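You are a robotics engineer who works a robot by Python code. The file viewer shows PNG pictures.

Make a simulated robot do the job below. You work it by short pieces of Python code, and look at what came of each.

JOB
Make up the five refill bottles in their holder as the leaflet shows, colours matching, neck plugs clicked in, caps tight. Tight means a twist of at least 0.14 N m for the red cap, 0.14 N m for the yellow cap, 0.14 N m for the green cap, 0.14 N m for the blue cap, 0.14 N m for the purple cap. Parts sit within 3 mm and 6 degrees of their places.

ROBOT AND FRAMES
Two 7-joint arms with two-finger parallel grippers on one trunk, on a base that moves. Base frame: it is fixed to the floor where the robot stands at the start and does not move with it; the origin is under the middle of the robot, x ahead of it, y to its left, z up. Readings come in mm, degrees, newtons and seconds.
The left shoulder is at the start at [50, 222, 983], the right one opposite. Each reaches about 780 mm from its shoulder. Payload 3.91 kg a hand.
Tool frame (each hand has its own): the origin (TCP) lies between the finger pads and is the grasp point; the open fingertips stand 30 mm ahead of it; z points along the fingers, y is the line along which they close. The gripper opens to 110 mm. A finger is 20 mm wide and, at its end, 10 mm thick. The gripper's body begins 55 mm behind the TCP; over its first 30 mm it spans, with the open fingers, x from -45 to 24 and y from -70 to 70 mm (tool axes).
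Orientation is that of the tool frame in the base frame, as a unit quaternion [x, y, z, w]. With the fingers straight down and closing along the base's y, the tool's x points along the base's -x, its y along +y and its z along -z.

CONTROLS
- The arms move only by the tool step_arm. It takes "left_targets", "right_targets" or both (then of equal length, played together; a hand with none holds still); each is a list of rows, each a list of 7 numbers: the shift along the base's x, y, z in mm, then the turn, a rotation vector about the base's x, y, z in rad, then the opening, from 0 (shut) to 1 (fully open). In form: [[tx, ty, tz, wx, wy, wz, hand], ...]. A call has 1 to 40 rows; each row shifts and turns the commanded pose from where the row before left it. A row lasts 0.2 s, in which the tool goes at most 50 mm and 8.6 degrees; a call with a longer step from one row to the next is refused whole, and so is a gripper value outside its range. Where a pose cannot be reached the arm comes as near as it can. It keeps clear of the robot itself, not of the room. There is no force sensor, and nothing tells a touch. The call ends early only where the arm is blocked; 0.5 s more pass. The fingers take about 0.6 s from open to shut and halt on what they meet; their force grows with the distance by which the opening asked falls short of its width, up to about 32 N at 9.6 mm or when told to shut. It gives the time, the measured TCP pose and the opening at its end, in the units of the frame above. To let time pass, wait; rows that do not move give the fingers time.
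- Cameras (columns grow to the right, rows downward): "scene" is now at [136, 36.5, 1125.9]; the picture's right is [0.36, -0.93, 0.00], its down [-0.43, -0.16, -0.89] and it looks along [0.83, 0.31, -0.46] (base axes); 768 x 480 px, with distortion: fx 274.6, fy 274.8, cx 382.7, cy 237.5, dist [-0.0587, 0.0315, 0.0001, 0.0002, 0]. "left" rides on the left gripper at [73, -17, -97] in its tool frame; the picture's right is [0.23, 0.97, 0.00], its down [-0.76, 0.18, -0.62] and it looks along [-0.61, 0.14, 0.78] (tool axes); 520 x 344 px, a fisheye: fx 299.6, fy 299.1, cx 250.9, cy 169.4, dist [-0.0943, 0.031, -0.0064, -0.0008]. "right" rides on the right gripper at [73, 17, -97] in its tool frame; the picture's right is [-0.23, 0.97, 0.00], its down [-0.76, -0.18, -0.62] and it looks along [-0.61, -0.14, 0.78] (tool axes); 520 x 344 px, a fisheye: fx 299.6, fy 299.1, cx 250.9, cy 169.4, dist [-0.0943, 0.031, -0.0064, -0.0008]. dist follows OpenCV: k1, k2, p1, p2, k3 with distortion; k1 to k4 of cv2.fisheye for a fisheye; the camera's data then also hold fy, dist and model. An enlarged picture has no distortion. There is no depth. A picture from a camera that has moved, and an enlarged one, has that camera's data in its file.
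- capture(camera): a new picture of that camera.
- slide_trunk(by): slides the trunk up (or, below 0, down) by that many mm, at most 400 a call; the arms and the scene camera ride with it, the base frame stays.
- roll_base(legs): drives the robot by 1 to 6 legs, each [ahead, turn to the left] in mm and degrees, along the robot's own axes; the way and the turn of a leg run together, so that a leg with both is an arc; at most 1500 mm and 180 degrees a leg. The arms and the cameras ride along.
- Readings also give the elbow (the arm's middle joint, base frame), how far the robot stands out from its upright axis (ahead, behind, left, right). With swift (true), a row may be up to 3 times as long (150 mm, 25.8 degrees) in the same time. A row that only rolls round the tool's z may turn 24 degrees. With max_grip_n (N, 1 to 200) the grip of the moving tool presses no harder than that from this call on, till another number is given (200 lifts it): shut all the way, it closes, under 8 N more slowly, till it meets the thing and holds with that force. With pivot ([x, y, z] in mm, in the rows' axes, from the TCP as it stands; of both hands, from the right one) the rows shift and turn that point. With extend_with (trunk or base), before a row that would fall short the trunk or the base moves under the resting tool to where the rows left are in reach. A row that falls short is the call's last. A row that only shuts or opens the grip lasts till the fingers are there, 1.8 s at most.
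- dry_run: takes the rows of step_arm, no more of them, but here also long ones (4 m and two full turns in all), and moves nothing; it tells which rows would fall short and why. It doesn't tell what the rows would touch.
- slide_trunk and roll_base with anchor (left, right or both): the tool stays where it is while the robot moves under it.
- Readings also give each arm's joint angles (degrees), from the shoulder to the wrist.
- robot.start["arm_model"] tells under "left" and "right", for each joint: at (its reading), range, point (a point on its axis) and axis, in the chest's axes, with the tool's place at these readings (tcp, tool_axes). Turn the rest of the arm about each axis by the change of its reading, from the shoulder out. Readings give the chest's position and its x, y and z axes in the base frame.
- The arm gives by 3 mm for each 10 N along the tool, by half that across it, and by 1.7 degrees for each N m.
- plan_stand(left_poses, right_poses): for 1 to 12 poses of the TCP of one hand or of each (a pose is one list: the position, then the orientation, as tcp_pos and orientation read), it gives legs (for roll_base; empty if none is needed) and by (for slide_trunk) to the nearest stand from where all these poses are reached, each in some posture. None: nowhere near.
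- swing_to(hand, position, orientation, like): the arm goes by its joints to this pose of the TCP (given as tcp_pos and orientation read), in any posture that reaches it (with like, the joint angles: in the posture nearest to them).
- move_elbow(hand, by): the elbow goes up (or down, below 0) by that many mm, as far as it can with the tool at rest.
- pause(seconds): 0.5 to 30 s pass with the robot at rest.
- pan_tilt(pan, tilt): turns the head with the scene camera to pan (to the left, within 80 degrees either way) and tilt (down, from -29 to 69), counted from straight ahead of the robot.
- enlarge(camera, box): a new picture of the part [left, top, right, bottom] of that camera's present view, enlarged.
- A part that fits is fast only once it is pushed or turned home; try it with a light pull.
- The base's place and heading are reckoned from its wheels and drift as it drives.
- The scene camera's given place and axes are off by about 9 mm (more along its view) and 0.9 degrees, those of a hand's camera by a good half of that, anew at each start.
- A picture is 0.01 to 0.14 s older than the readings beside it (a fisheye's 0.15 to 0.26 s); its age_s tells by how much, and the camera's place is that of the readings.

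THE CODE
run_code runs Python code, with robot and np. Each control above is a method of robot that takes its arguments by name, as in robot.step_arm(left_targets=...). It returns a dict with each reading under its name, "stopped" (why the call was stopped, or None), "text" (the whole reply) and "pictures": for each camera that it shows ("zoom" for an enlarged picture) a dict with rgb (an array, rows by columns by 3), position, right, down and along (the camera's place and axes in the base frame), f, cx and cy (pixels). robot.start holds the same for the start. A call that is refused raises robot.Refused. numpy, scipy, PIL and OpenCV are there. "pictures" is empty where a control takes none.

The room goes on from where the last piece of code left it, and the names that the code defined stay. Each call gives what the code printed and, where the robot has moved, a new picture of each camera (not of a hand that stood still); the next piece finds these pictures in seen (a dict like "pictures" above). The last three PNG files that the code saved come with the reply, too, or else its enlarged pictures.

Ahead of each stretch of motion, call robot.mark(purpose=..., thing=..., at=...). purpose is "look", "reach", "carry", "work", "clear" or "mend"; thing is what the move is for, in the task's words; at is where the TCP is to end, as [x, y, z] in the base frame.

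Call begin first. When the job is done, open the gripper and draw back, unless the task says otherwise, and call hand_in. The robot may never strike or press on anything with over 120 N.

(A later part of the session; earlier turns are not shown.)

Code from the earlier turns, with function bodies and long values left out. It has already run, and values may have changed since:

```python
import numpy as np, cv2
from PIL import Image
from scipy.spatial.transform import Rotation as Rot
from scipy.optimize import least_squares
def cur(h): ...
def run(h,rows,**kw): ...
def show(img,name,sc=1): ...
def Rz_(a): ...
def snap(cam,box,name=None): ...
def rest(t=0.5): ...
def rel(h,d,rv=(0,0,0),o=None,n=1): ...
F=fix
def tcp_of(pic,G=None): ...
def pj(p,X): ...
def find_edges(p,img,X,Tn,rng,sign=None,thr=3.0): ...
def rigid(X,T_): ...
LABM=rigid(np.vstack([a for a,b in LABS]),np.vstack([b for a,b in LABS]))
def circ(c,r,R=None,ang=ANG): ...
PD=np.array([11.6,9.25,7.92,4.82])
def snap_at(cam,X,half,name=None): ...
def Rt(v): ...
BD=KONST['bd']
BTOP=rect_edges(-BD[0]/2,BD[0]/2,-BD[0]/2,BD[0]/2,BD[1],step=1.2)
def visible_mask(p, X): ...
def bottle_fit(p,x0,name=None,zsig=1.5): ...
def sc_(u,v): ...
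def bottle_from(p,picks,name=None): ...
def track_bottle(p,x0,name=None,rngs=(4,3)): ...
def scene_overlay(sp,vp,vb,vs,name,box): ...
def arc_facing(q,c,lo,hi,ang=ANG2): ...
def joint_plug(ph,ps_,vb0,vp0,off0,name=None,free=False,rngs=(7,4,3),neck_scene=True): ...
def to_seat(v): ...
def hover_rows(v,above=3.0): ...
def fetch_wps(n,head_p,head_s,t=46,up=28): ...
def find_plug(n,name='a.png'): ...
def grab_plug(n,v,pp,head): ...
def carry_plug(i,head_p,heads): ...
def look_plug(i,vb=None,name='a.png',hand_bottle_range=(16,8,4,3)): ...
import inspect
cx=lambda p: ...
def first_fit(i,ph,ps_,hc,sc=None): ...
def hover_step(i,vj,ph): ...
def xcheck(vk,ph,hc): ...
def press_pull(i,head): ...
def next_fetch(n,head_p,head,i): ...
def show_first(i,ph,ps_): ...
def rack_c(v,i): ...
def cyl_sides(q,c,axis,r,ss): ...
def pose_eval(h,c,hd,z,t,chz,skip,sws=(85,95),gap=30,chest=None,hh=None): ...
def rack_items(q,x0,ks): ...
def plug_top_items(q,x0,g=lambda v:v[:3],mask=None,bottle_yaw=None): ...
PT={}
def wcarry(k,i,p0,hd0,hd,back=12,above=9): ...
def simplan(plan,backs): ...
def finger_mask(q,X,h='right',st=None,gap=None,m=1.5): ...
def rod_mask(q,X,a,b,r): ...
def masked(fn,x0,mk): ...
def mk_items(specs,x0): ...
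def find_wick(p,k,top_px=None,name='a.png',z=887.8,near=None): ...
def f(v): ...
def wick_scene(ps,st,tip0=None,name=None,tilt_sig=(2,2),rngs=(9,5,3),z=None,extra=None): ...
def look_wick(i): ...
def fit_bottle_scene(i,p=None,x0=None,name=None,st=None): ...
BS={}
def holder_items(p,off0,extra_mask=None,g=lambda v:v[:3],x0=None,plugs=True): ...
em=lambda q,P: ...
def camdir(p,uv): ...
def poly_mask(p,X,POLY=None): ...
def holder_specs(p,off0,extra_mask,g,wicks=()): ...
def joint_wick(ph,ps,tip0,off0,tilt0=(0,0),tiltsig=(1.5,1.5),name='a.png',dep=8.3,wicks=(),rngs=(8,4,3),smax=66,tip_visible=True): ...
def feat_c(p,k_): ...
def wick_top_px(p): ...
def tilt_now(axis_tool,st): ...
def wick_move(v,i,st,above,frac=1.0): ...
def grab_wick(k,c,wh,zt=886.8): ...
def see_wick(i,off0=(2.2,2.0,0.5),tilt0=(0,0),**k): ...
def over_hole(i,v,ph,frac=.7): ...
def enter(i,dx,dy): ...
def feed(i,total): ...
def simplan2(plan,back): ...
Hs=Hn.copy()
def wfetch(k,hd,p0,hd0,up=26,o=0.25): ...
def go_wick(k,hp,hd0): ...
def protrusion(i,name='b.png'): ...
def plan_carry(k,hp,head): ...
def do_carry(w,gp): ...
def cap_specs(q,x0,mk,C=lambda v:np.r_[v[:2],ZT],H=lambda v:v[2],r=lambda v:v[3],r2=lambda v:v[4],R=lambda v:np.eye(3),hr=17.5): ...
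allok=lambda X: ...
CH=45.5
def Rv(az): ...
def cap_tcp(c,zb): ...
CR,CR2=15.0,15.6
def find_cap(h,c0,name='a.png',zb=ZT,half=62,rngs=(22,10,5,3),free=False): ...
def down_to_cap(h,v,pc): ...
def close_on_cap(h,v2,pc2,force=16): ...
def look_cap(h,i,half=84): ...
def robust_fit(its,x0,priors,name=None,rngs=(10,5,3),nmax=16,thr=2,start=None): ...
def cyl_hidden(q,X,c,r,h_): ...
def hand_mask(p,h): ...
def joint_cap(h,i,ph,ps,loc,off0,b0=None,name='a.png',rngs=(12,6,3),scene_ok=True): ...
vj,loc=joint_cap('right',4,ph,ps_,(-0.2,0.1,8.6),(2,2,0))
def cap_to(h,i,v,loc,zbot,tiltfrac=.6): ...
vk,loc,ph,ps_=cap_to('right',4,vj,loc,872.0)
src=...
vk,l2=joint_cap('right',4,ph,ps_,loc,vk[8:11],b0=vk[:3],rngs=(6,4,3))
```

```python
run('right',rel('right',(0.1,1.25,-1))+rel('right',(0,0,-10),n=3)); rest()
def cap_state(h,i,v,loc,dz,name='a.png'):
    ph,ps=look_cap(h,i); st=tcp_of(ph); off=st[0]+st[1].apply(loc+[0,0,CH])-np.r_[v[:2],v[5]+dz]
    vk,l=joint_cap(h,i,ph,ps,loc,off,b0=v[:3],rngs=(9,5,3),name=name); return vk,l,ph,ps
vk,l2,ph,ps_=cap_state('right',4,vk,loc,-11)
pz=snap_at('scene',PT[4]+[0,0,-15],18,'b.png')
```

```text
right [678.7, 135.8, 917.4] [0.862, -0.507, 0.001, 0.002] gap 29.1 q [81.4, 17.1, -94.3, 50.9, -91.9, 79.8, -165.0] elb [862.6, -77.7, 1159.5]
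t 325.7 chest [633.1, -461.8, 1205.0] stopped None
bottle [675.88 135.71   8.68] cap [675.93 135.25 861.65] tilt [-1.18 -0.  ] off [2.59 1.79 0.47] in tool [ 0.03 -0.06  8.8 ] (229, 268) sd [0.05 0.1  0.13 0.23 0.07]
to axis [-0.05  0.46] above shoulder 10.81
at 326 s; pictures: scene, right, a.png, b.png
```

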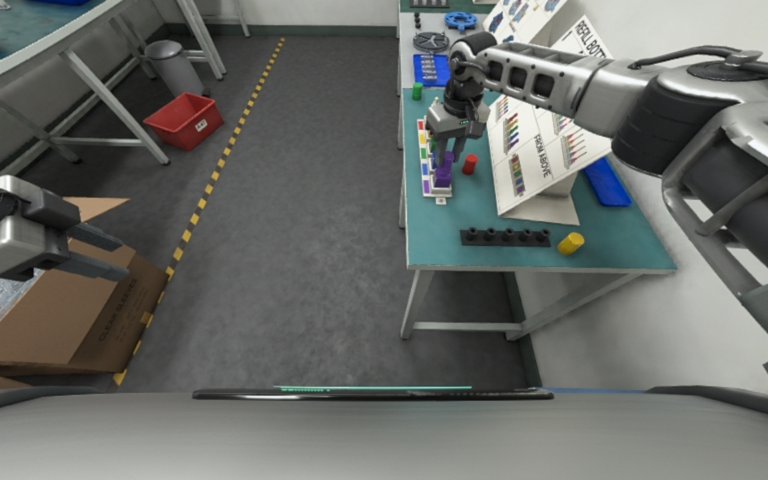

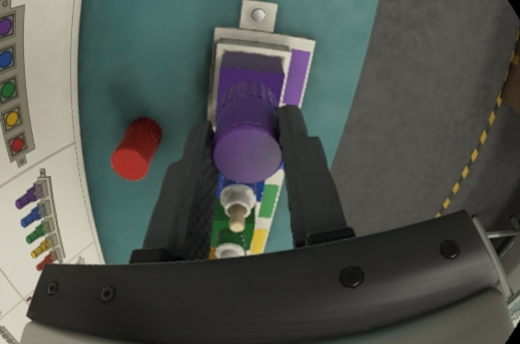

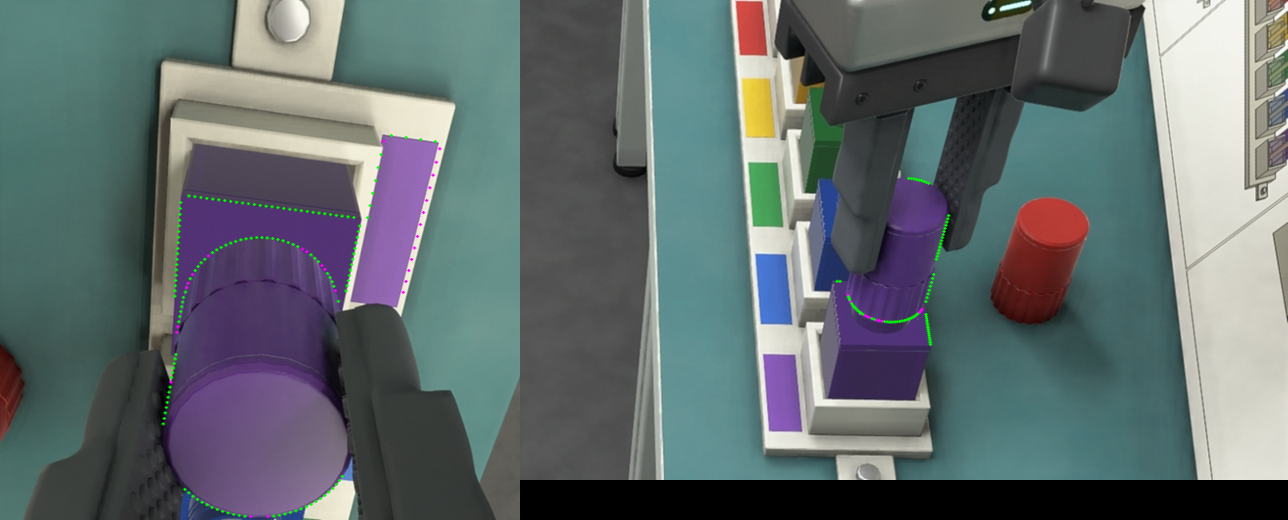

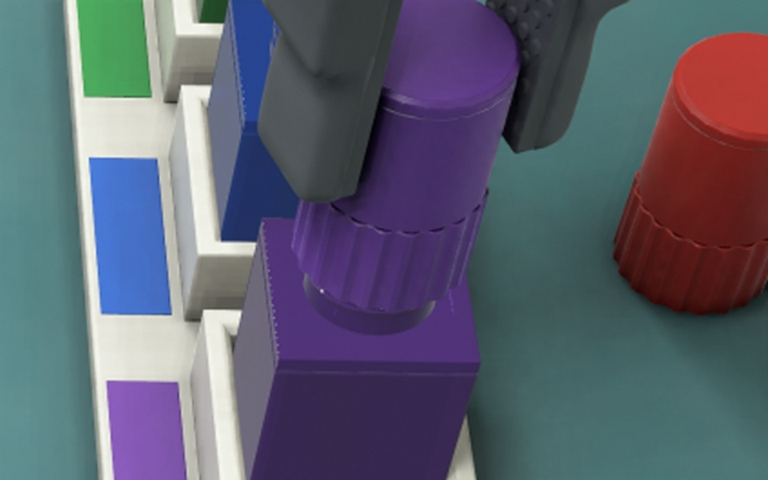

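```python
run('right',rel('right',(-0.1,-0.5,-4),n=2)); rest()
vk,l2,ph,ps_=cap_state('right',4,vk,loc,-2)
pz2=snap_at('scene',PT[4]+[0,0,-15],18); show(np.hstack([pz['rgb'][:,200:600],pz2['rgb'][:,200:600]]),'b.png')
```

```text
right [678.8, 135.5, 917.3] [0.862, -0.507, 0.0, 0.002] gap 29.1 q [81.4, 17.2, -94.3, 51.1, -92.0, 79.6, -164.9] elb [864.7, -76.3, 1158.2]
t 326.6 chest [634.2, -462.3, 1205.6] stopped None
bottle [675.77 135.39   8.62] cap [675.83 134.95 861.46] tilt [-1.06  0.04] off [2.43 2.37 0.89] in tool [-0.01 -0.1   8.87] (215, 259) sd [0.05 0.1  0.13 0.22 0.07]
to axis [-0.06  0.44] above shoulder 10.61
at 327 s; pictures: scene, a.png, b.png
```

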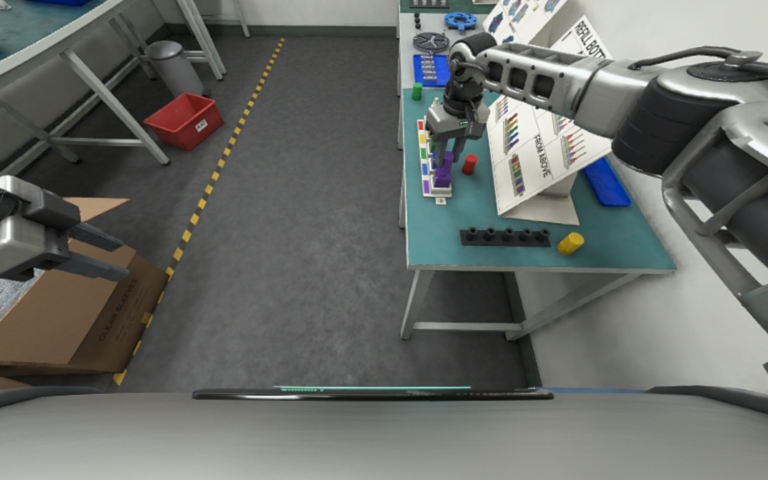

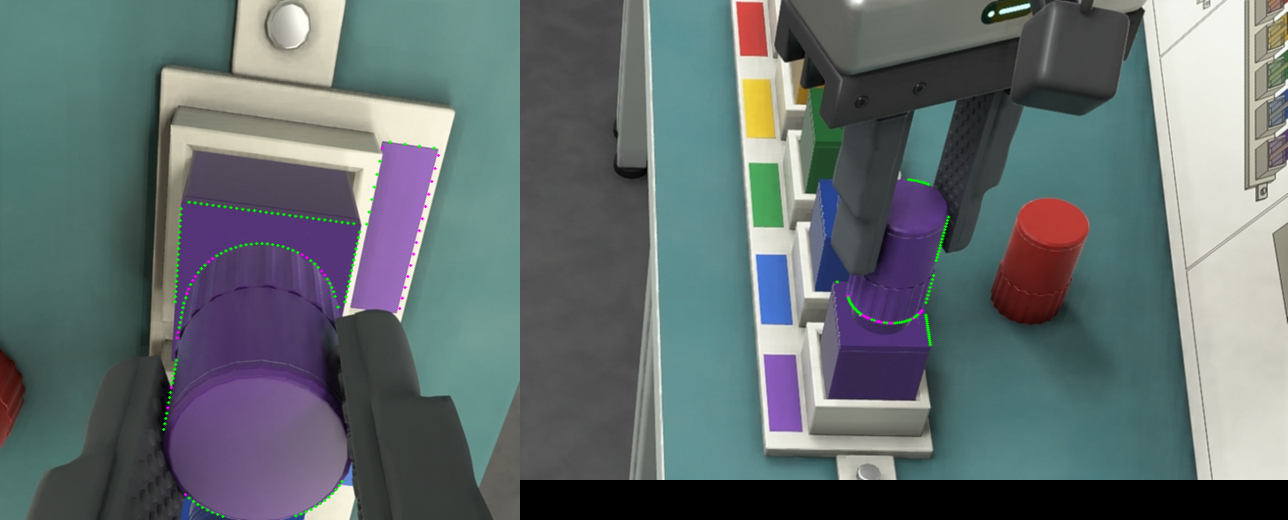

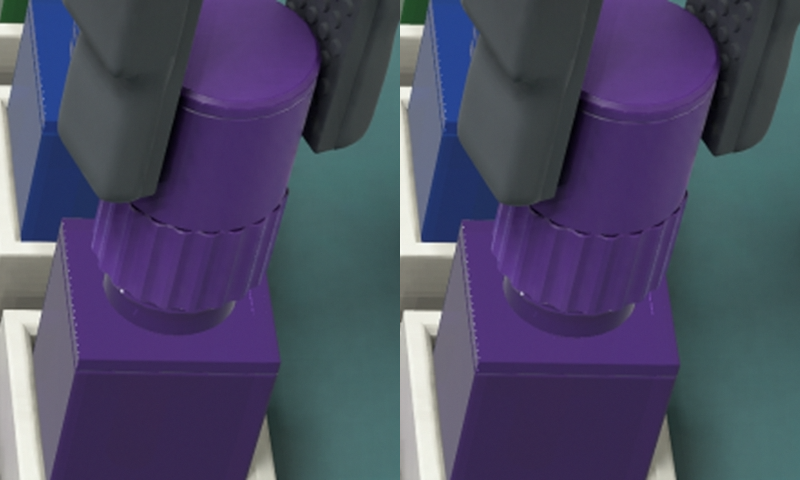

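```python
def spin_rows(h,angs,dz=0.0,o=None):
    T=sum(angs); return sum([rel(h,(0,0,dz*a/T),(0,0,-np.radians(a)),o=o) for a in angs],[])
robot.mark(purpose='work',thing='purple cap',at=list(map(float,cur('right')[0]+[0,0,-3])))
rib0=snap('right',[197,60,307,190])
r=run('right',spin_rows('right',[8,16,21,21,21,21,21,21,18,12])); rest()
rib1=snap('right',[197,60,307,190]); pz3=snap_at('scene',PT[4]+[0,0,-15],18)
show(np.hstack([pz2['rgb'][:,200:600],pz3['rgb'][:,200:600]]),'b.png'); show(np.hstack([rib0['rgb'],rib1['rgb']]),'c.png')
vk,l2,ph,ps_=cap_state('right',4,vk,loc,-2)
```

```text
right [678.9, 135.7, 915.4] [0.505, 0.863, 0.0, 0.0] gap 29.1 q [80.1, 17.2, -91.7, 51.1, -94.5, 80.4, 15.0] elb [861.3, -80.8, 1156.3]
t 329.5 chest [634.2, -462.4, 1205.5] stopped None
bottle [675.85 134.61   8.23] cap [675.73 134.78 859.66] tilt [ 0.12 -0.02] off [1.54 2.34 0.68] in tool [-0.04 -0.08  9.27] (226, 272) sd [0.05 0.09 0.08 0.2  0.08]
to axis [ 0.12 -0.16] above shoulder 8.81
at 330 s; pictures: scene, right, b.png, c.png, a.png
```

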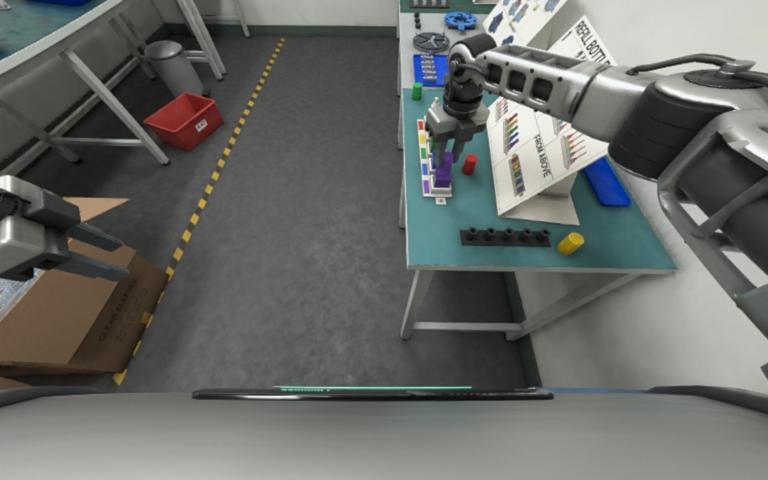

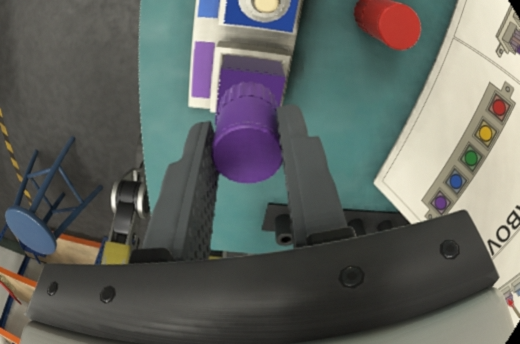

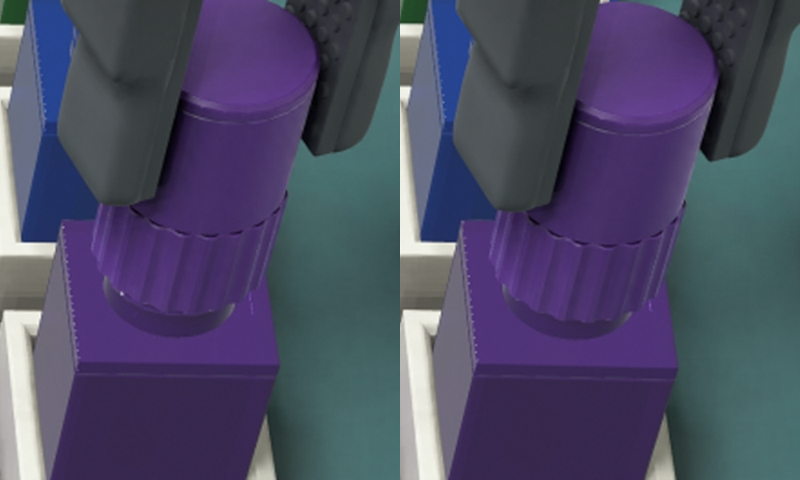

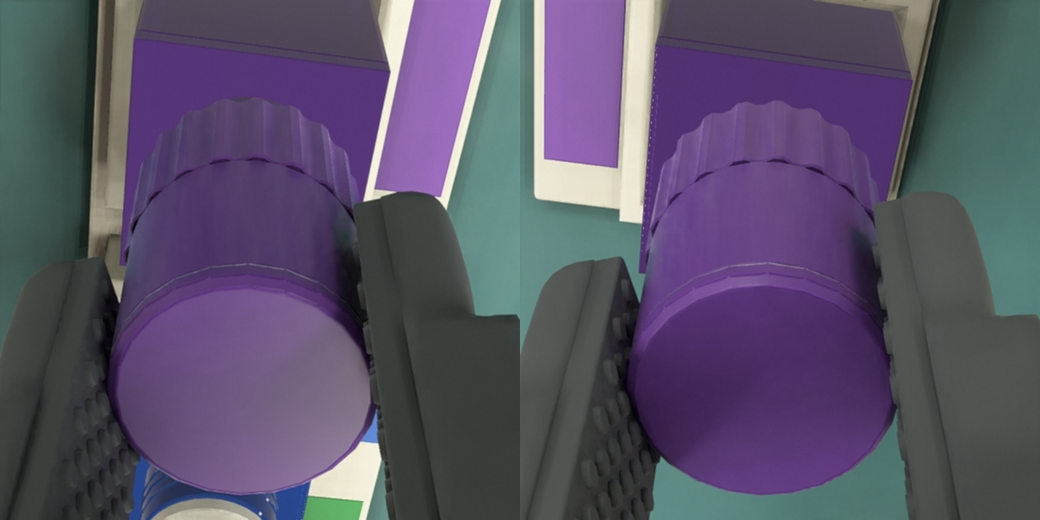

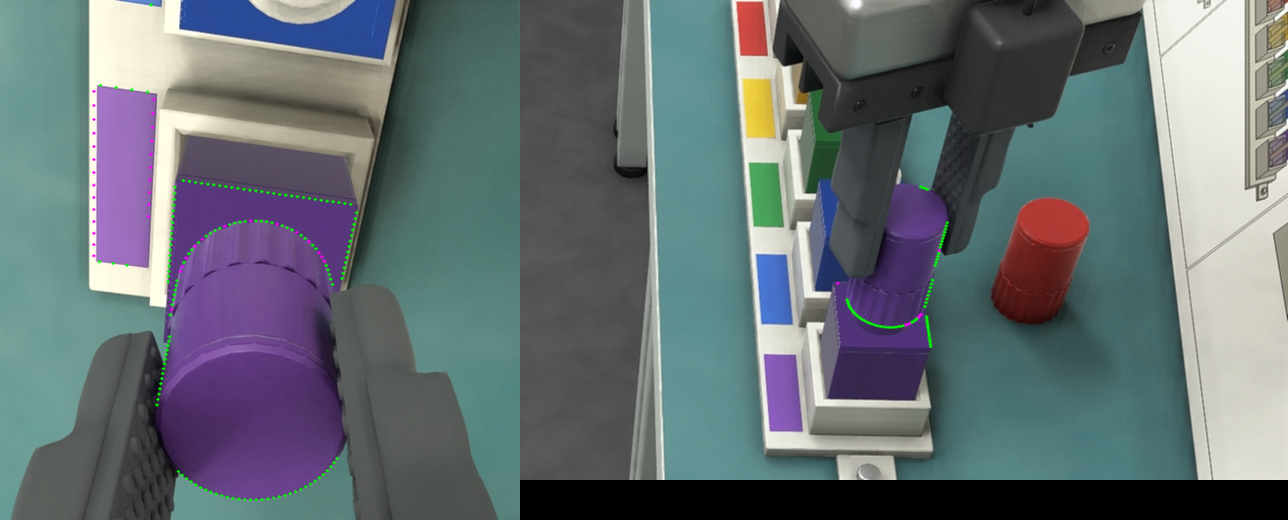

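```python
r=run('right',spin_rows('right',[8,16,21,21,21,21,20,14,8])); rest()
rib2=snap('right',[197,60,307,190]); pz4=snap_at('scene',PT[4]+[0,0,-15],18)
show(np.hstack([pz3['rgb'][:,200:600],pz4['rgb'][:,200:600]]),'b.png'); show(np.hstack([rib1['rgb'],rib2['rgb']]),'c.png')
vk,l2,ph,ps_=cap_state('right',4,vk,l2,-1.3)
```

```text
right [680.0, 134.2, 914.1] [0.964, -0.267, 0.0, 0.0] gap 29.1 q [80.5, 17.6, -92.1, 51.8, -94.0, 80.5, 165.5] elb [865.0, -77.9, 1154.4]
t 332.3 chest [633.8, -462.5, 1202.6] stopped None
bottle [675.59 134.95   8.12] cap [675.7  134.86 858.28] tilt [-0.07  0.27] off [1.58 1.08 1.32] in tool [0.23 0.01 8.73] (204, 247) sd [0.05 0.09 0.1  0.14 0.1 ]
to axis [-0.11  0.09] above shoulder 7.43
at 333 s; pictures: scene, right, b.png, c.png, a.png
```

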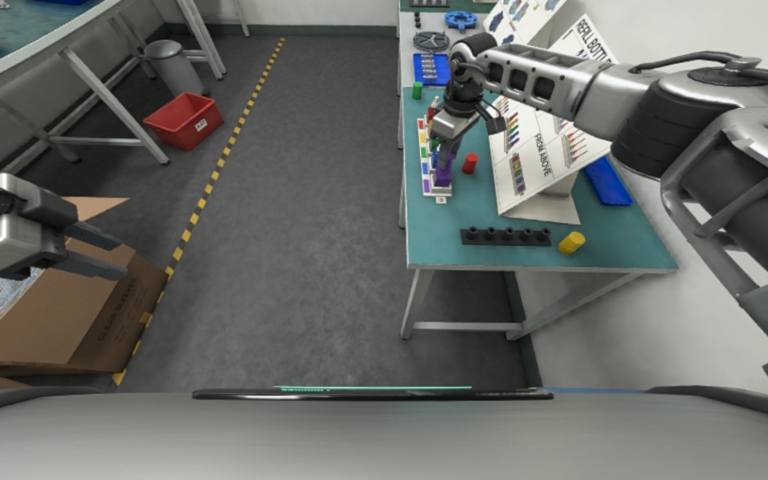

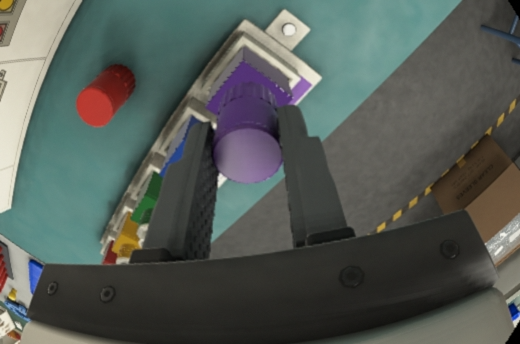

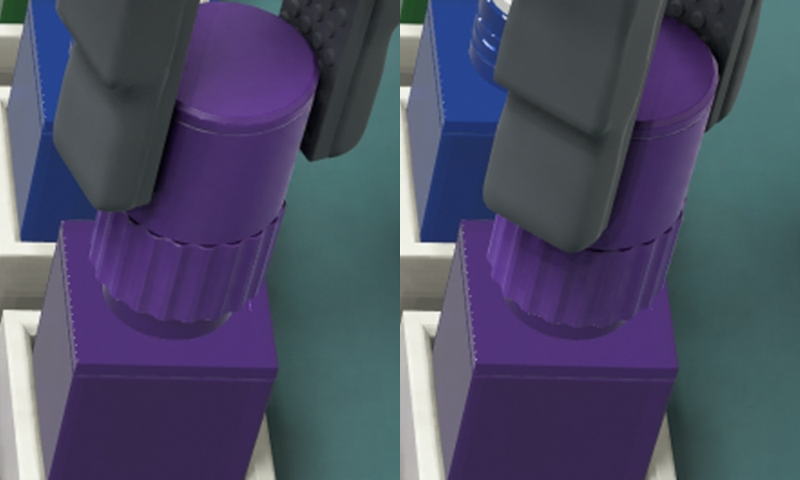

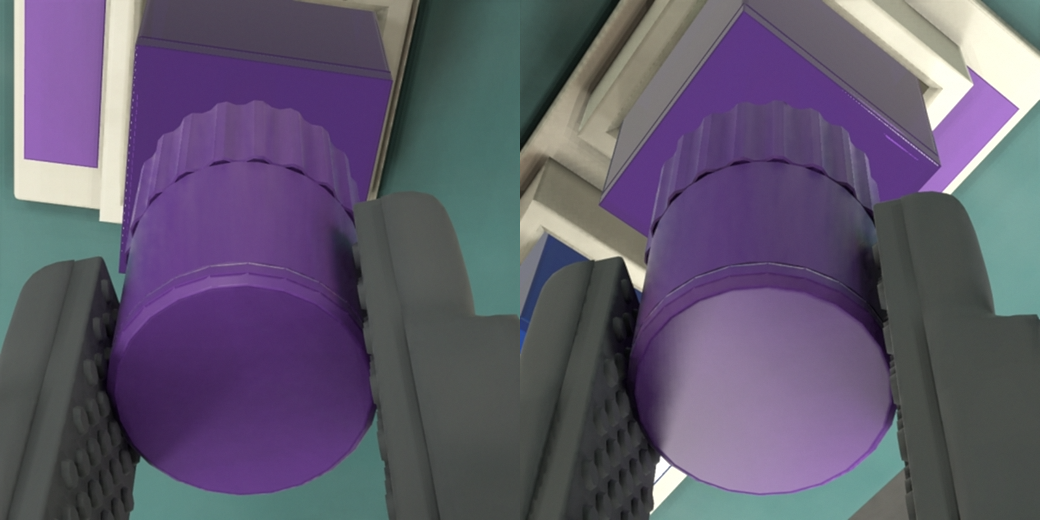

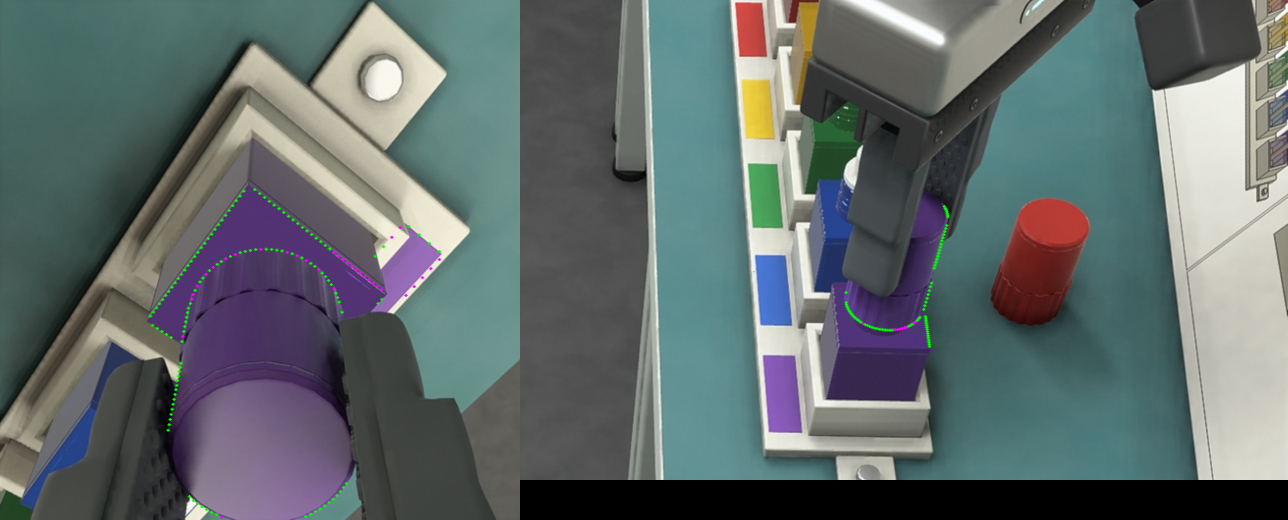

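```python
def regrip(h,back,force=16):
    n=int(np.ceil((back-24)/23.5)); angs=[-12]+[-(back-24)/n]*n+[-12]
    rows=rel(h,(0,0,0),o=0.36)+spin_rows(h,angs,o=0.36)+rel(h,(0,0,0),o=0.0)
    return run(h,rows,max_grip_n=force)
def ribs(h): return snap(h,[197,60,307,190] if h=='right' else [197,60,307,190])
r=regrip('right',330); rest()
rib0=ribs('right')
r=run('right',spin_rows('right',[8,16,21,21,21,15,8],dz=-1.1)); rest()
rib1=ribs('right'); show(np.hstack([rib0['rgb'],rib1['rgb']]),'c.png')
vk,l2,ph,ps_=cap_state('right',4,vk,l2+[0,0,-1],-1.1)
```

```text
right [678.6, 135.5, 911.4] [0.862, -0.508, 0.0, 0.001] gap 29.1 q [81.2, 17.3, -94.2, 51.3, -92.1, 79.6, -164.7] elb [865.6, -80.3, 1157.7]
t 337.5 chest [633.7, -462.1, 1202.6] stopped None
right [679.4, 135.3, 913.4] [-0.081, 0.997, 0.0, 0.0] gap 29.1 q [80.5, 17.5, -92.8, 51.6, -93.6, 80.0, -54.6] elb [862.7, -81.2, 1153.4]
t 339.8 chest [633.7, -462.1, 1202.6] stopped None
bottle [675.52 134.29   7.15] cap [675.07 134.2  857.7 ] tilt [-0.11 -0.18] off [2.28 2.38 2.44] in tool [ 0.62 -0.22  7.9 ] (236, 265) sd [0.05 0.07 0.11 0.08 0.12]
to axis [0.45 0.1 ] above shoulder 6.85
at 340 s; pictures: scene, right, c.png, a.png
```

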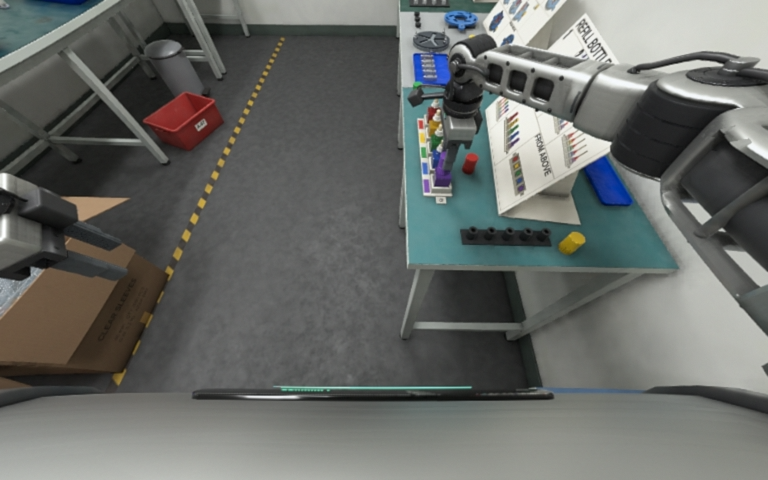

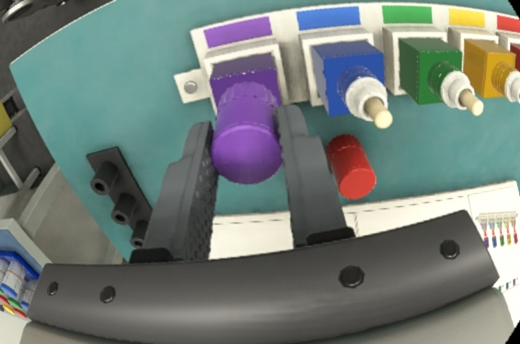

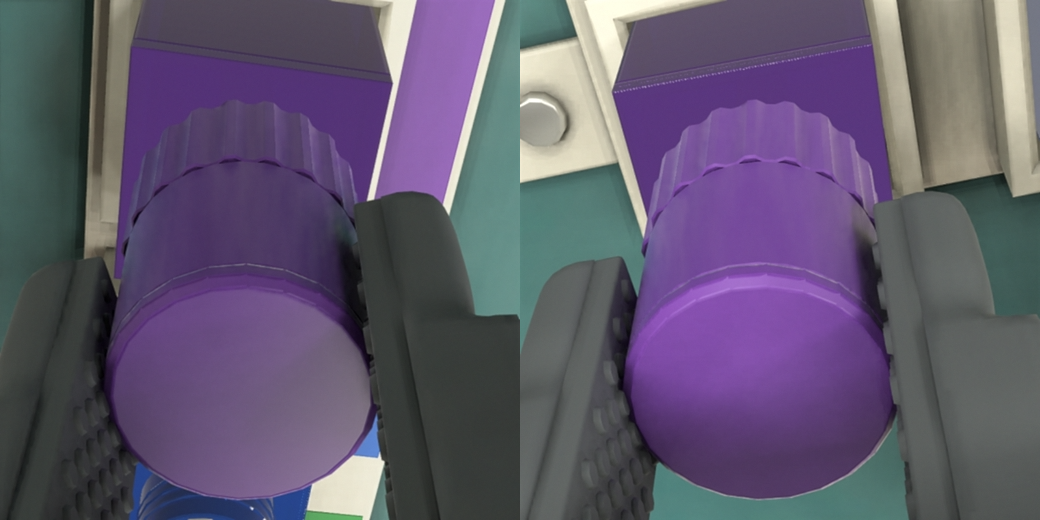

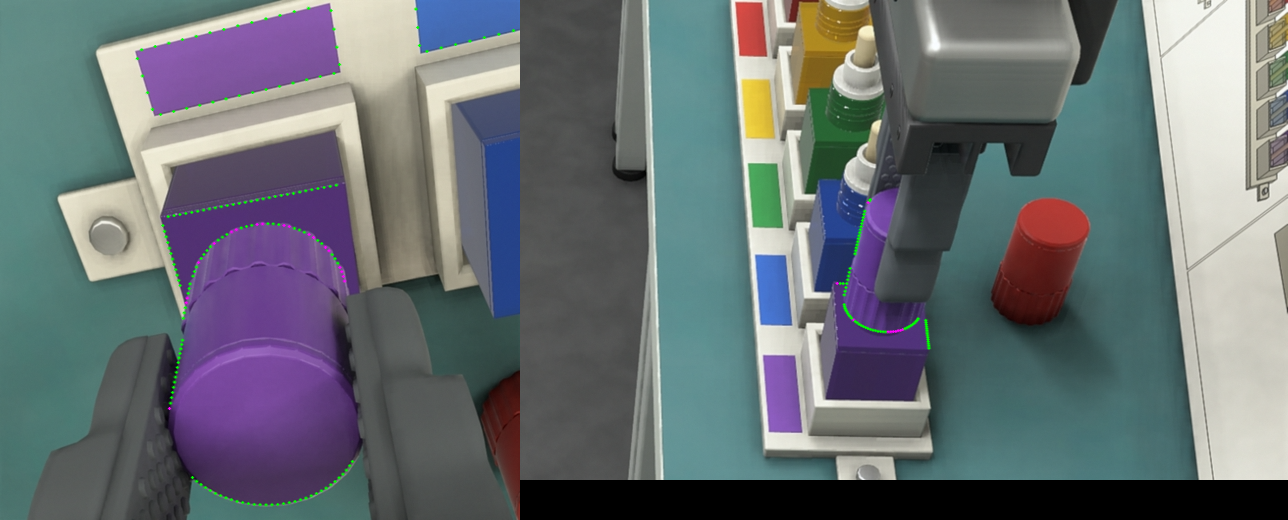

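```python
r=run('right',spin_rows('right',[8,15,14,8],dz=-0.4)); rest()
rib2=ribs('right'); show(np.hstack([rib1['rgb'],rib2['rgb']]),'c.png')
vk,l2,ph,ps_=cap_state('right',4,vk,l2,-0.4)
```

```text
right [679.5, 135.1, 913.0] [0.309, 0.951, 0.0, 0.0] gap 29.1 q [81.3, 17.5, -94.4, 51.8, -92.3, 79.3, -9.2] elb [865.4, -80.9, 1151.2]
t 341.4 chest [633.3, -461.7, 1201.1] stopped None
bottle [675.49 134.09   6.91] cap [675.23 134.   856.93] tilt [0.21 0.07] off [1.79 1.84 1.31] in tool [ 0.37 -0.29  7.95] (225, 272) sd [0.06 0.08 0.1  0.18 0.11]
to axis [0.26 0.09] above shoulder 6.08
at 342 s; pictures: scene, right, c.png, a.png
```

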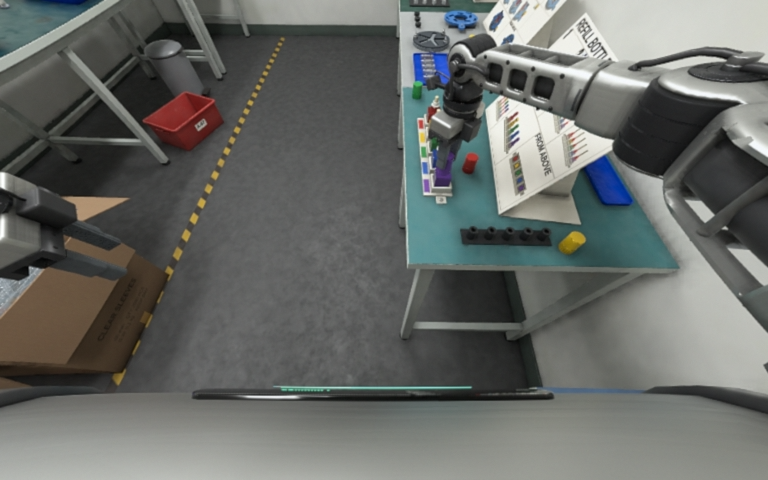

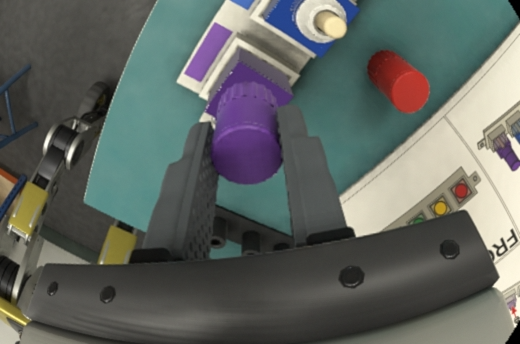

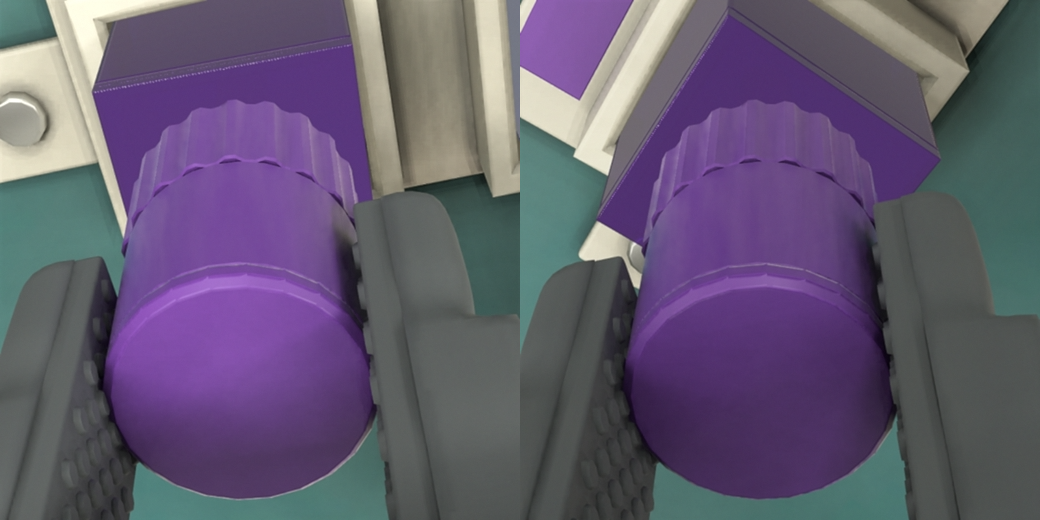

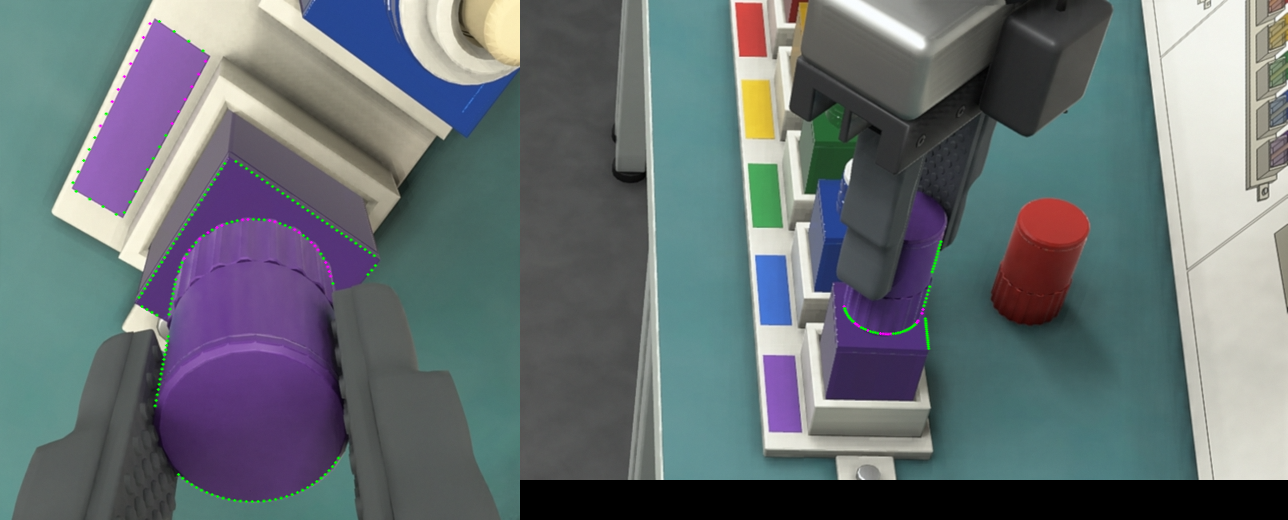

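```python
r=run('right',spin_rows('right',[8,16,21,21,21,21,21,21,16,8],dz=-1.7)); rest()
rib3=ribs('right'); show(np.hstack([rib2['rgb'],rib3['rgb']]),'c.png')
vk,l2,ph,ps_=cap_state('right',4,vk,l2,-1.5)
```

```text
right [678.3, 134.6, 909.8] [0.966, -0.258, 0.002, 0.002] gap 29.1 q [79.9, 17.0, -91.4, 51.0, -94.8, 80.8, 164.3] elb [864.2, -80.4, 1148.7]
t 344.2 chest [633.2, -461.8, 1201.1] stopped None
bottle [675.54 134.52   7.1 ] cap [675.59 134.53 855.6 ] tilt [0.16 0.31] off [2.23 0.16 2.35] in tool [1.04 0.02 7.1 ] (195, 249) sd [0.06 0.09 0.12 0.15 0.11]
to axis [-0.05 -0.01] above shoulder 4.75
at 345 s; pictures: scene, right, c.png, a.png
```

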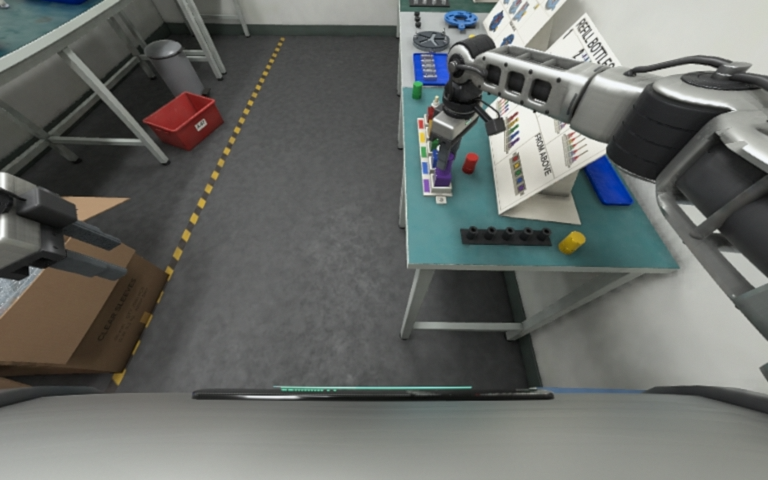

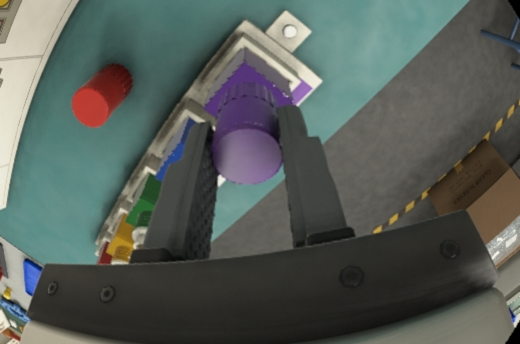

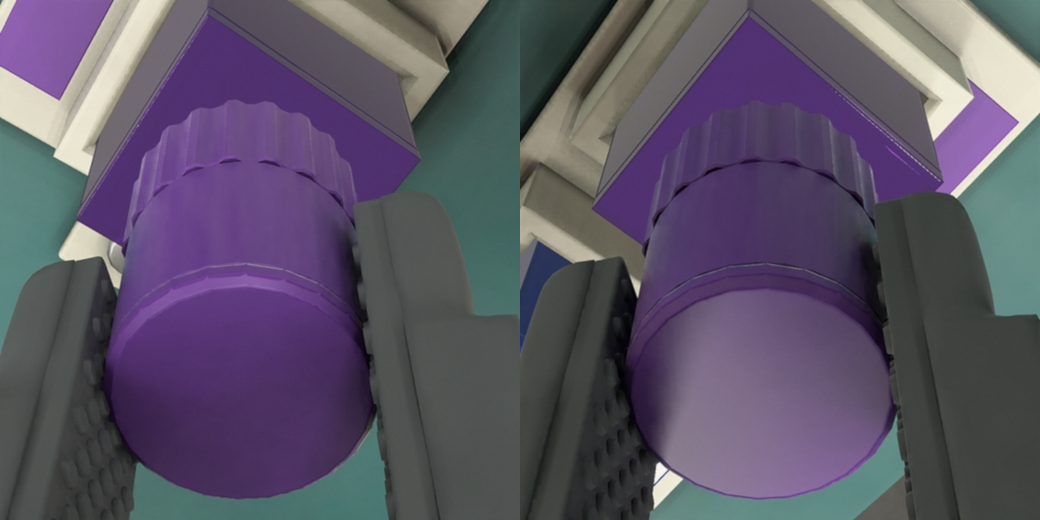

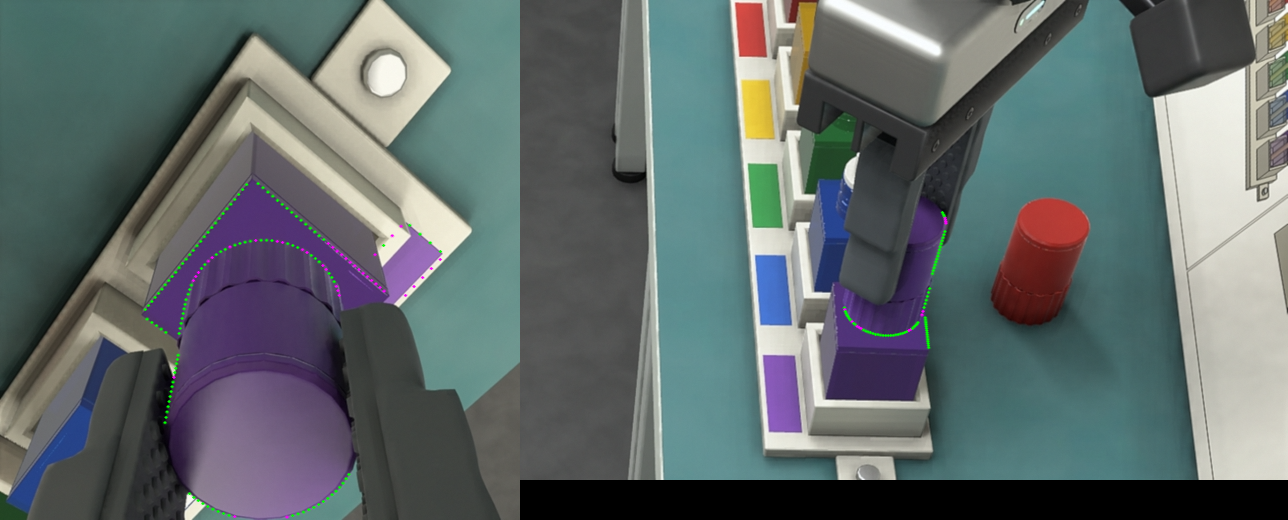

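```python
r=regrip('right',329); rest()
rib0=ribs('right')
r=run('right',spin_rows('right',[8,16,21,21,21,21,21,21,12,8],dz=-1.5)); rest()
rib1=ribs('right'); show(np.hstack([rib0['rgb'],rib1['rgb']]),'c.png')
vk,l2,ph,ps_=cap_state('right',4,vk,np.array([0.3,0,7.4]),-1.5)
```

```text
right [679.6, 136.1, 909.0] [0.864, -0.504, 0.0, 0.003] gap 29.1 q [80.9, 17.0, -94.1, 50.7, -92.3, 79.5, -165.3] elb [862.6, -78.3, 1153.4]
t 349.2 chest [633.3, -461.5, 1201.1] stopped None
right [678.9, 135.8, 908.6] [0.429, 0.903, 0.0, -0.001] gap 29.1 q [80.3, 17.1, -93.7, 50.9, -93.0, 79.0, 5.0] elb [862.6, -78.3, 1153.4]
t 352.3 chest [633.9, -461.4, 1205.9] stopped None
bottle [675.32 134.73   8.4 ] cap [674.29 135.13 855.35] tilt [ 0.93 -0.12] off [3.36 2.49 0.09] in tool [-0.05 -0.96  7.97] (198, 246) sd [0.05 0.1  0.11 0.26 0.09]
to axis [ 1.03 -0.41] above shoulder 4.51
at 353 s; pictures: scene, right, c.png, a.png
```

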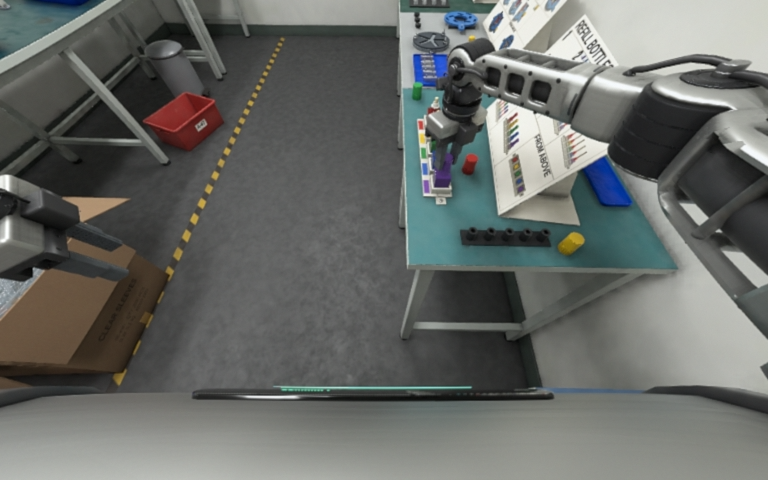

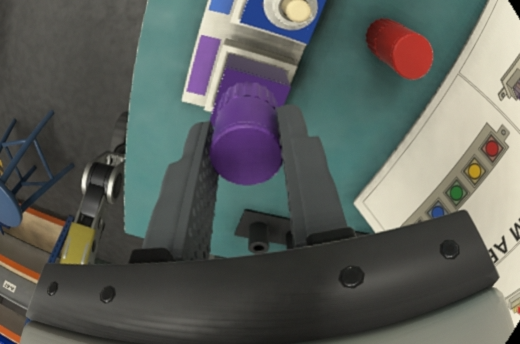

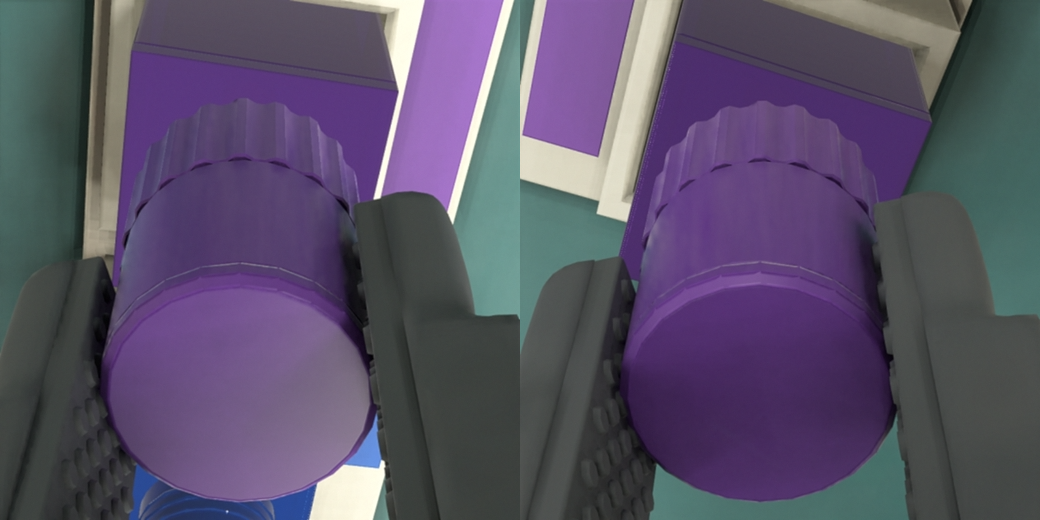

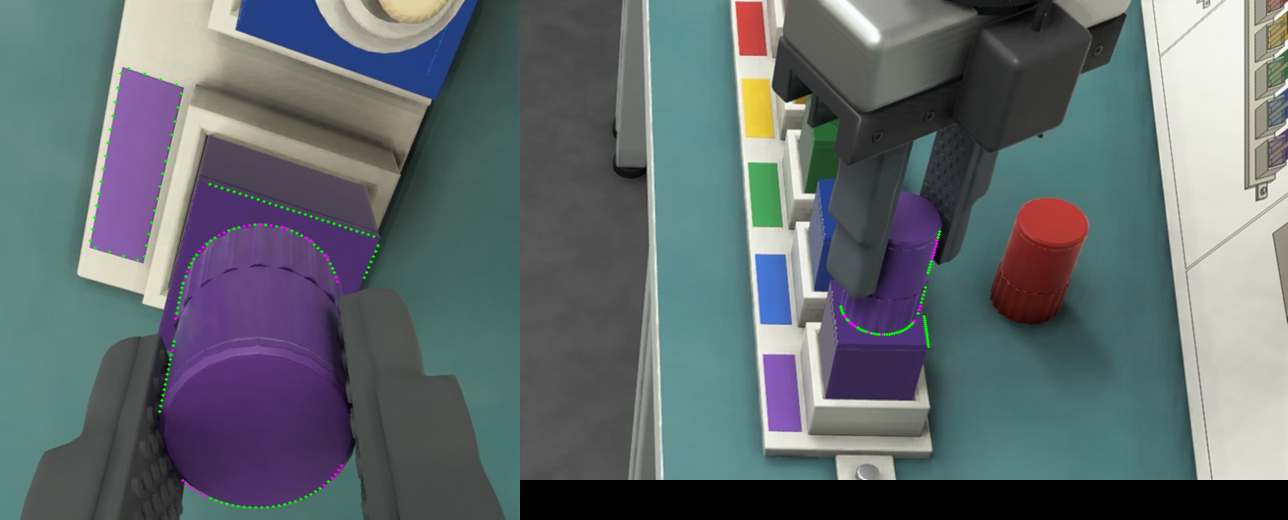

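```python
def cap_gap(h,i,ph,ps,loc,v0,name='a.png',rngs=(8,4,3),scene_ok=True):
    """cap on the neck. v: bottle x,y,yaw,z | gap | tilts | off"""
    qh,qs=F(ph),F(ps); st=tcp_of(ph); cb=st[0]+st[1].apply(np.array(loc)+[0,0,CH]); zb=BS[i][2]
    off0=cb-np.r_[v0[:2],zb+BD[1]+v0[3]]; x0=np.r_[v0[:3],zb,v0[3],0,0,off0]; RR=lambda v:Rt(v[5:7]); B=lambda v:np.r_[v[:2],v[3]]
    Cb=lambda v:B(v)+RR(v)[:,2]*(BD[1]+v[4]); X,T_=BTOP; sp=[]
    def m(v,o):
        R=RR(v)@Rz_(np.radians(v[2])); return X@R.T+B(v)+o,T_@R.T
    for q,o,mk0 in ((qh,lambda v:v[7:10],hand_mask(ph,h)),(qs,lambda v:0*v[:3],lambda P: finger_mask(qs,P,h=h,st=(st[0]-off0,st[1]),m=2.5))):
        if q is qs and not scene_ok: continue
        c0=Cb(x0)+o(x0); sp+=cap_specs(q,x0,mk0,C=lambda v,o=o:Cb(v)+o(v),H=lambda v:CH,r=lambda v:CR,r2=lambda v:CR2,R=RR)
        mk=lambda P,q=q,c0=c0,mk0=mk0: mk0(P)&cyl_hidden(q,P,c0-[0,0,1.5],16.8,CH+3)
        P0,T0=m(x0,o(x0)); nr=np.c_[T0[:,1],-T0[:,0],0*T0[:,0]]
        sp.append((q,'chroma',lambda v,o=o:m(v,o(v)),lambda P,q=q,nr=nr,mk=mk: mk(P)&(((q['position']-P)*nr).sum(1)<-3)))
        sp.append((q,'chroma',lambda v,o=o:m(v,o(v)),lambda P,q=q,nr=nr,mk=mk: mk(P)&(((q['position']-P)*nr).sum(1)>15)))
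        if q is qh:
            XL,TL=LABM(Hs); sp.append((q,'chroma',lambda v:(XL+v[7:10],TL),lambda P,mk=mk: mk(P)&np.all([cyl_hidden(qh,P,BS[j][:3]+off0,24,46) for j in range(5)],0)))
    pri=lambda v: np.r_[(v[:5]-x0[:5])/[1,1,2,1,2],v[5:7]/.7,(v[7:]-off0)/2]
    v,sd,info=robust_fit(mk_items(sp,x0),x0,pri,name,rngs)
    print('bottle',v[:2],'yaw rel',round(v[2]-Hs[3],2),'lift',round(v[3]-zb,2),'GAP',round(v[4],2),'+-',round(sd[4],2),'tilt',v[5:7],info); return np.r_[v[:3],v[4]]
g0=cap_gap('right',4,ph,ps_,(0.3,0,7.4),np.r_[675.4,134.6,7.8,3.5])
```

```text
bottle [674.93 131.98] yaw rel -0.54 lift 3.62 GAP 2.7 +- 0.11 tilt [-0.83 -0.52] (267, 304)
at 353 s; pictures: a.png
```

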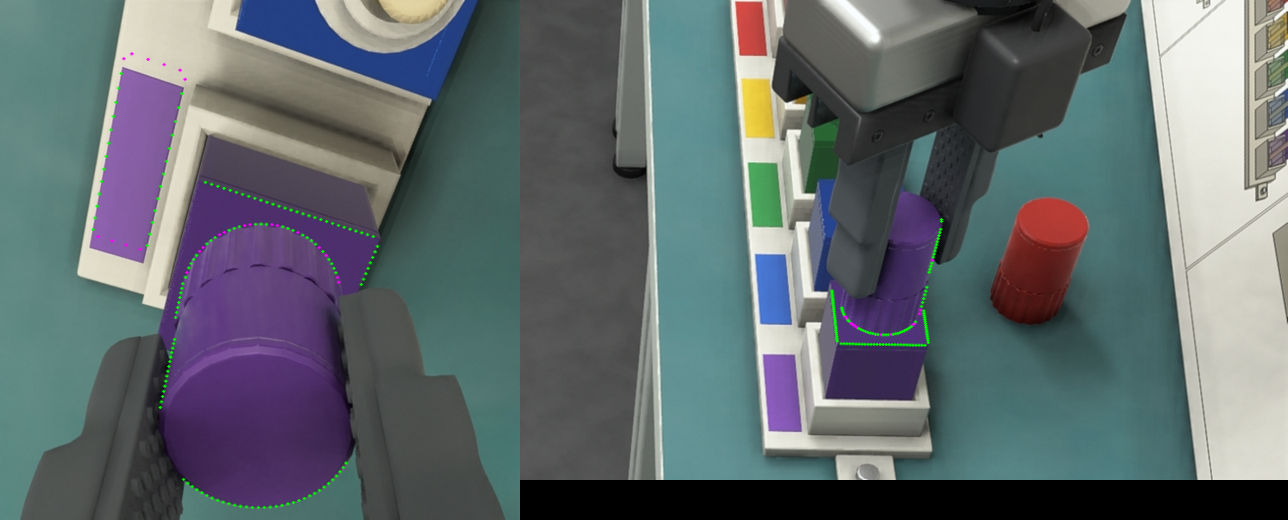

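```python
r=run('right',spin_rows('right',[8,16,21,21,21,21,21,20,11],dz=-3.0)); rest()
rib2=ribs('right'); show(np.hstack([rib1['rgb'],rib2['rgb']]),'c.png')
ph,ps_=look_cap('right',4); g0=cap_gap('right',4,ph,ps_,(0.3,0,7.4),np.r_[675.5,134.6,7.5,2.0])
pz=snap_at('scene',PT[4]+[0,0,-15],18,'b.png')
```

```text
right [678.5, 135.0, 906.4] [0.963, -0.268, 0.003, 0.003] gap 29.1 q [78.7, 16.5, -90.6, 49.7, -95.7, 80.5, 164.7] elb [860.3, -80.2, 1145.6]
t 355.0 chest [633.7, -461.8, 1205.9] stopped None
bottle [675.19 134.27] yaw rel -1.8 lift 0.57 GAP 1.44 +- 0.11 tilt [-0.18  0.72] (251, 298)
at 355 s; pictures: scene, right, c.png, a.png, b.png
```

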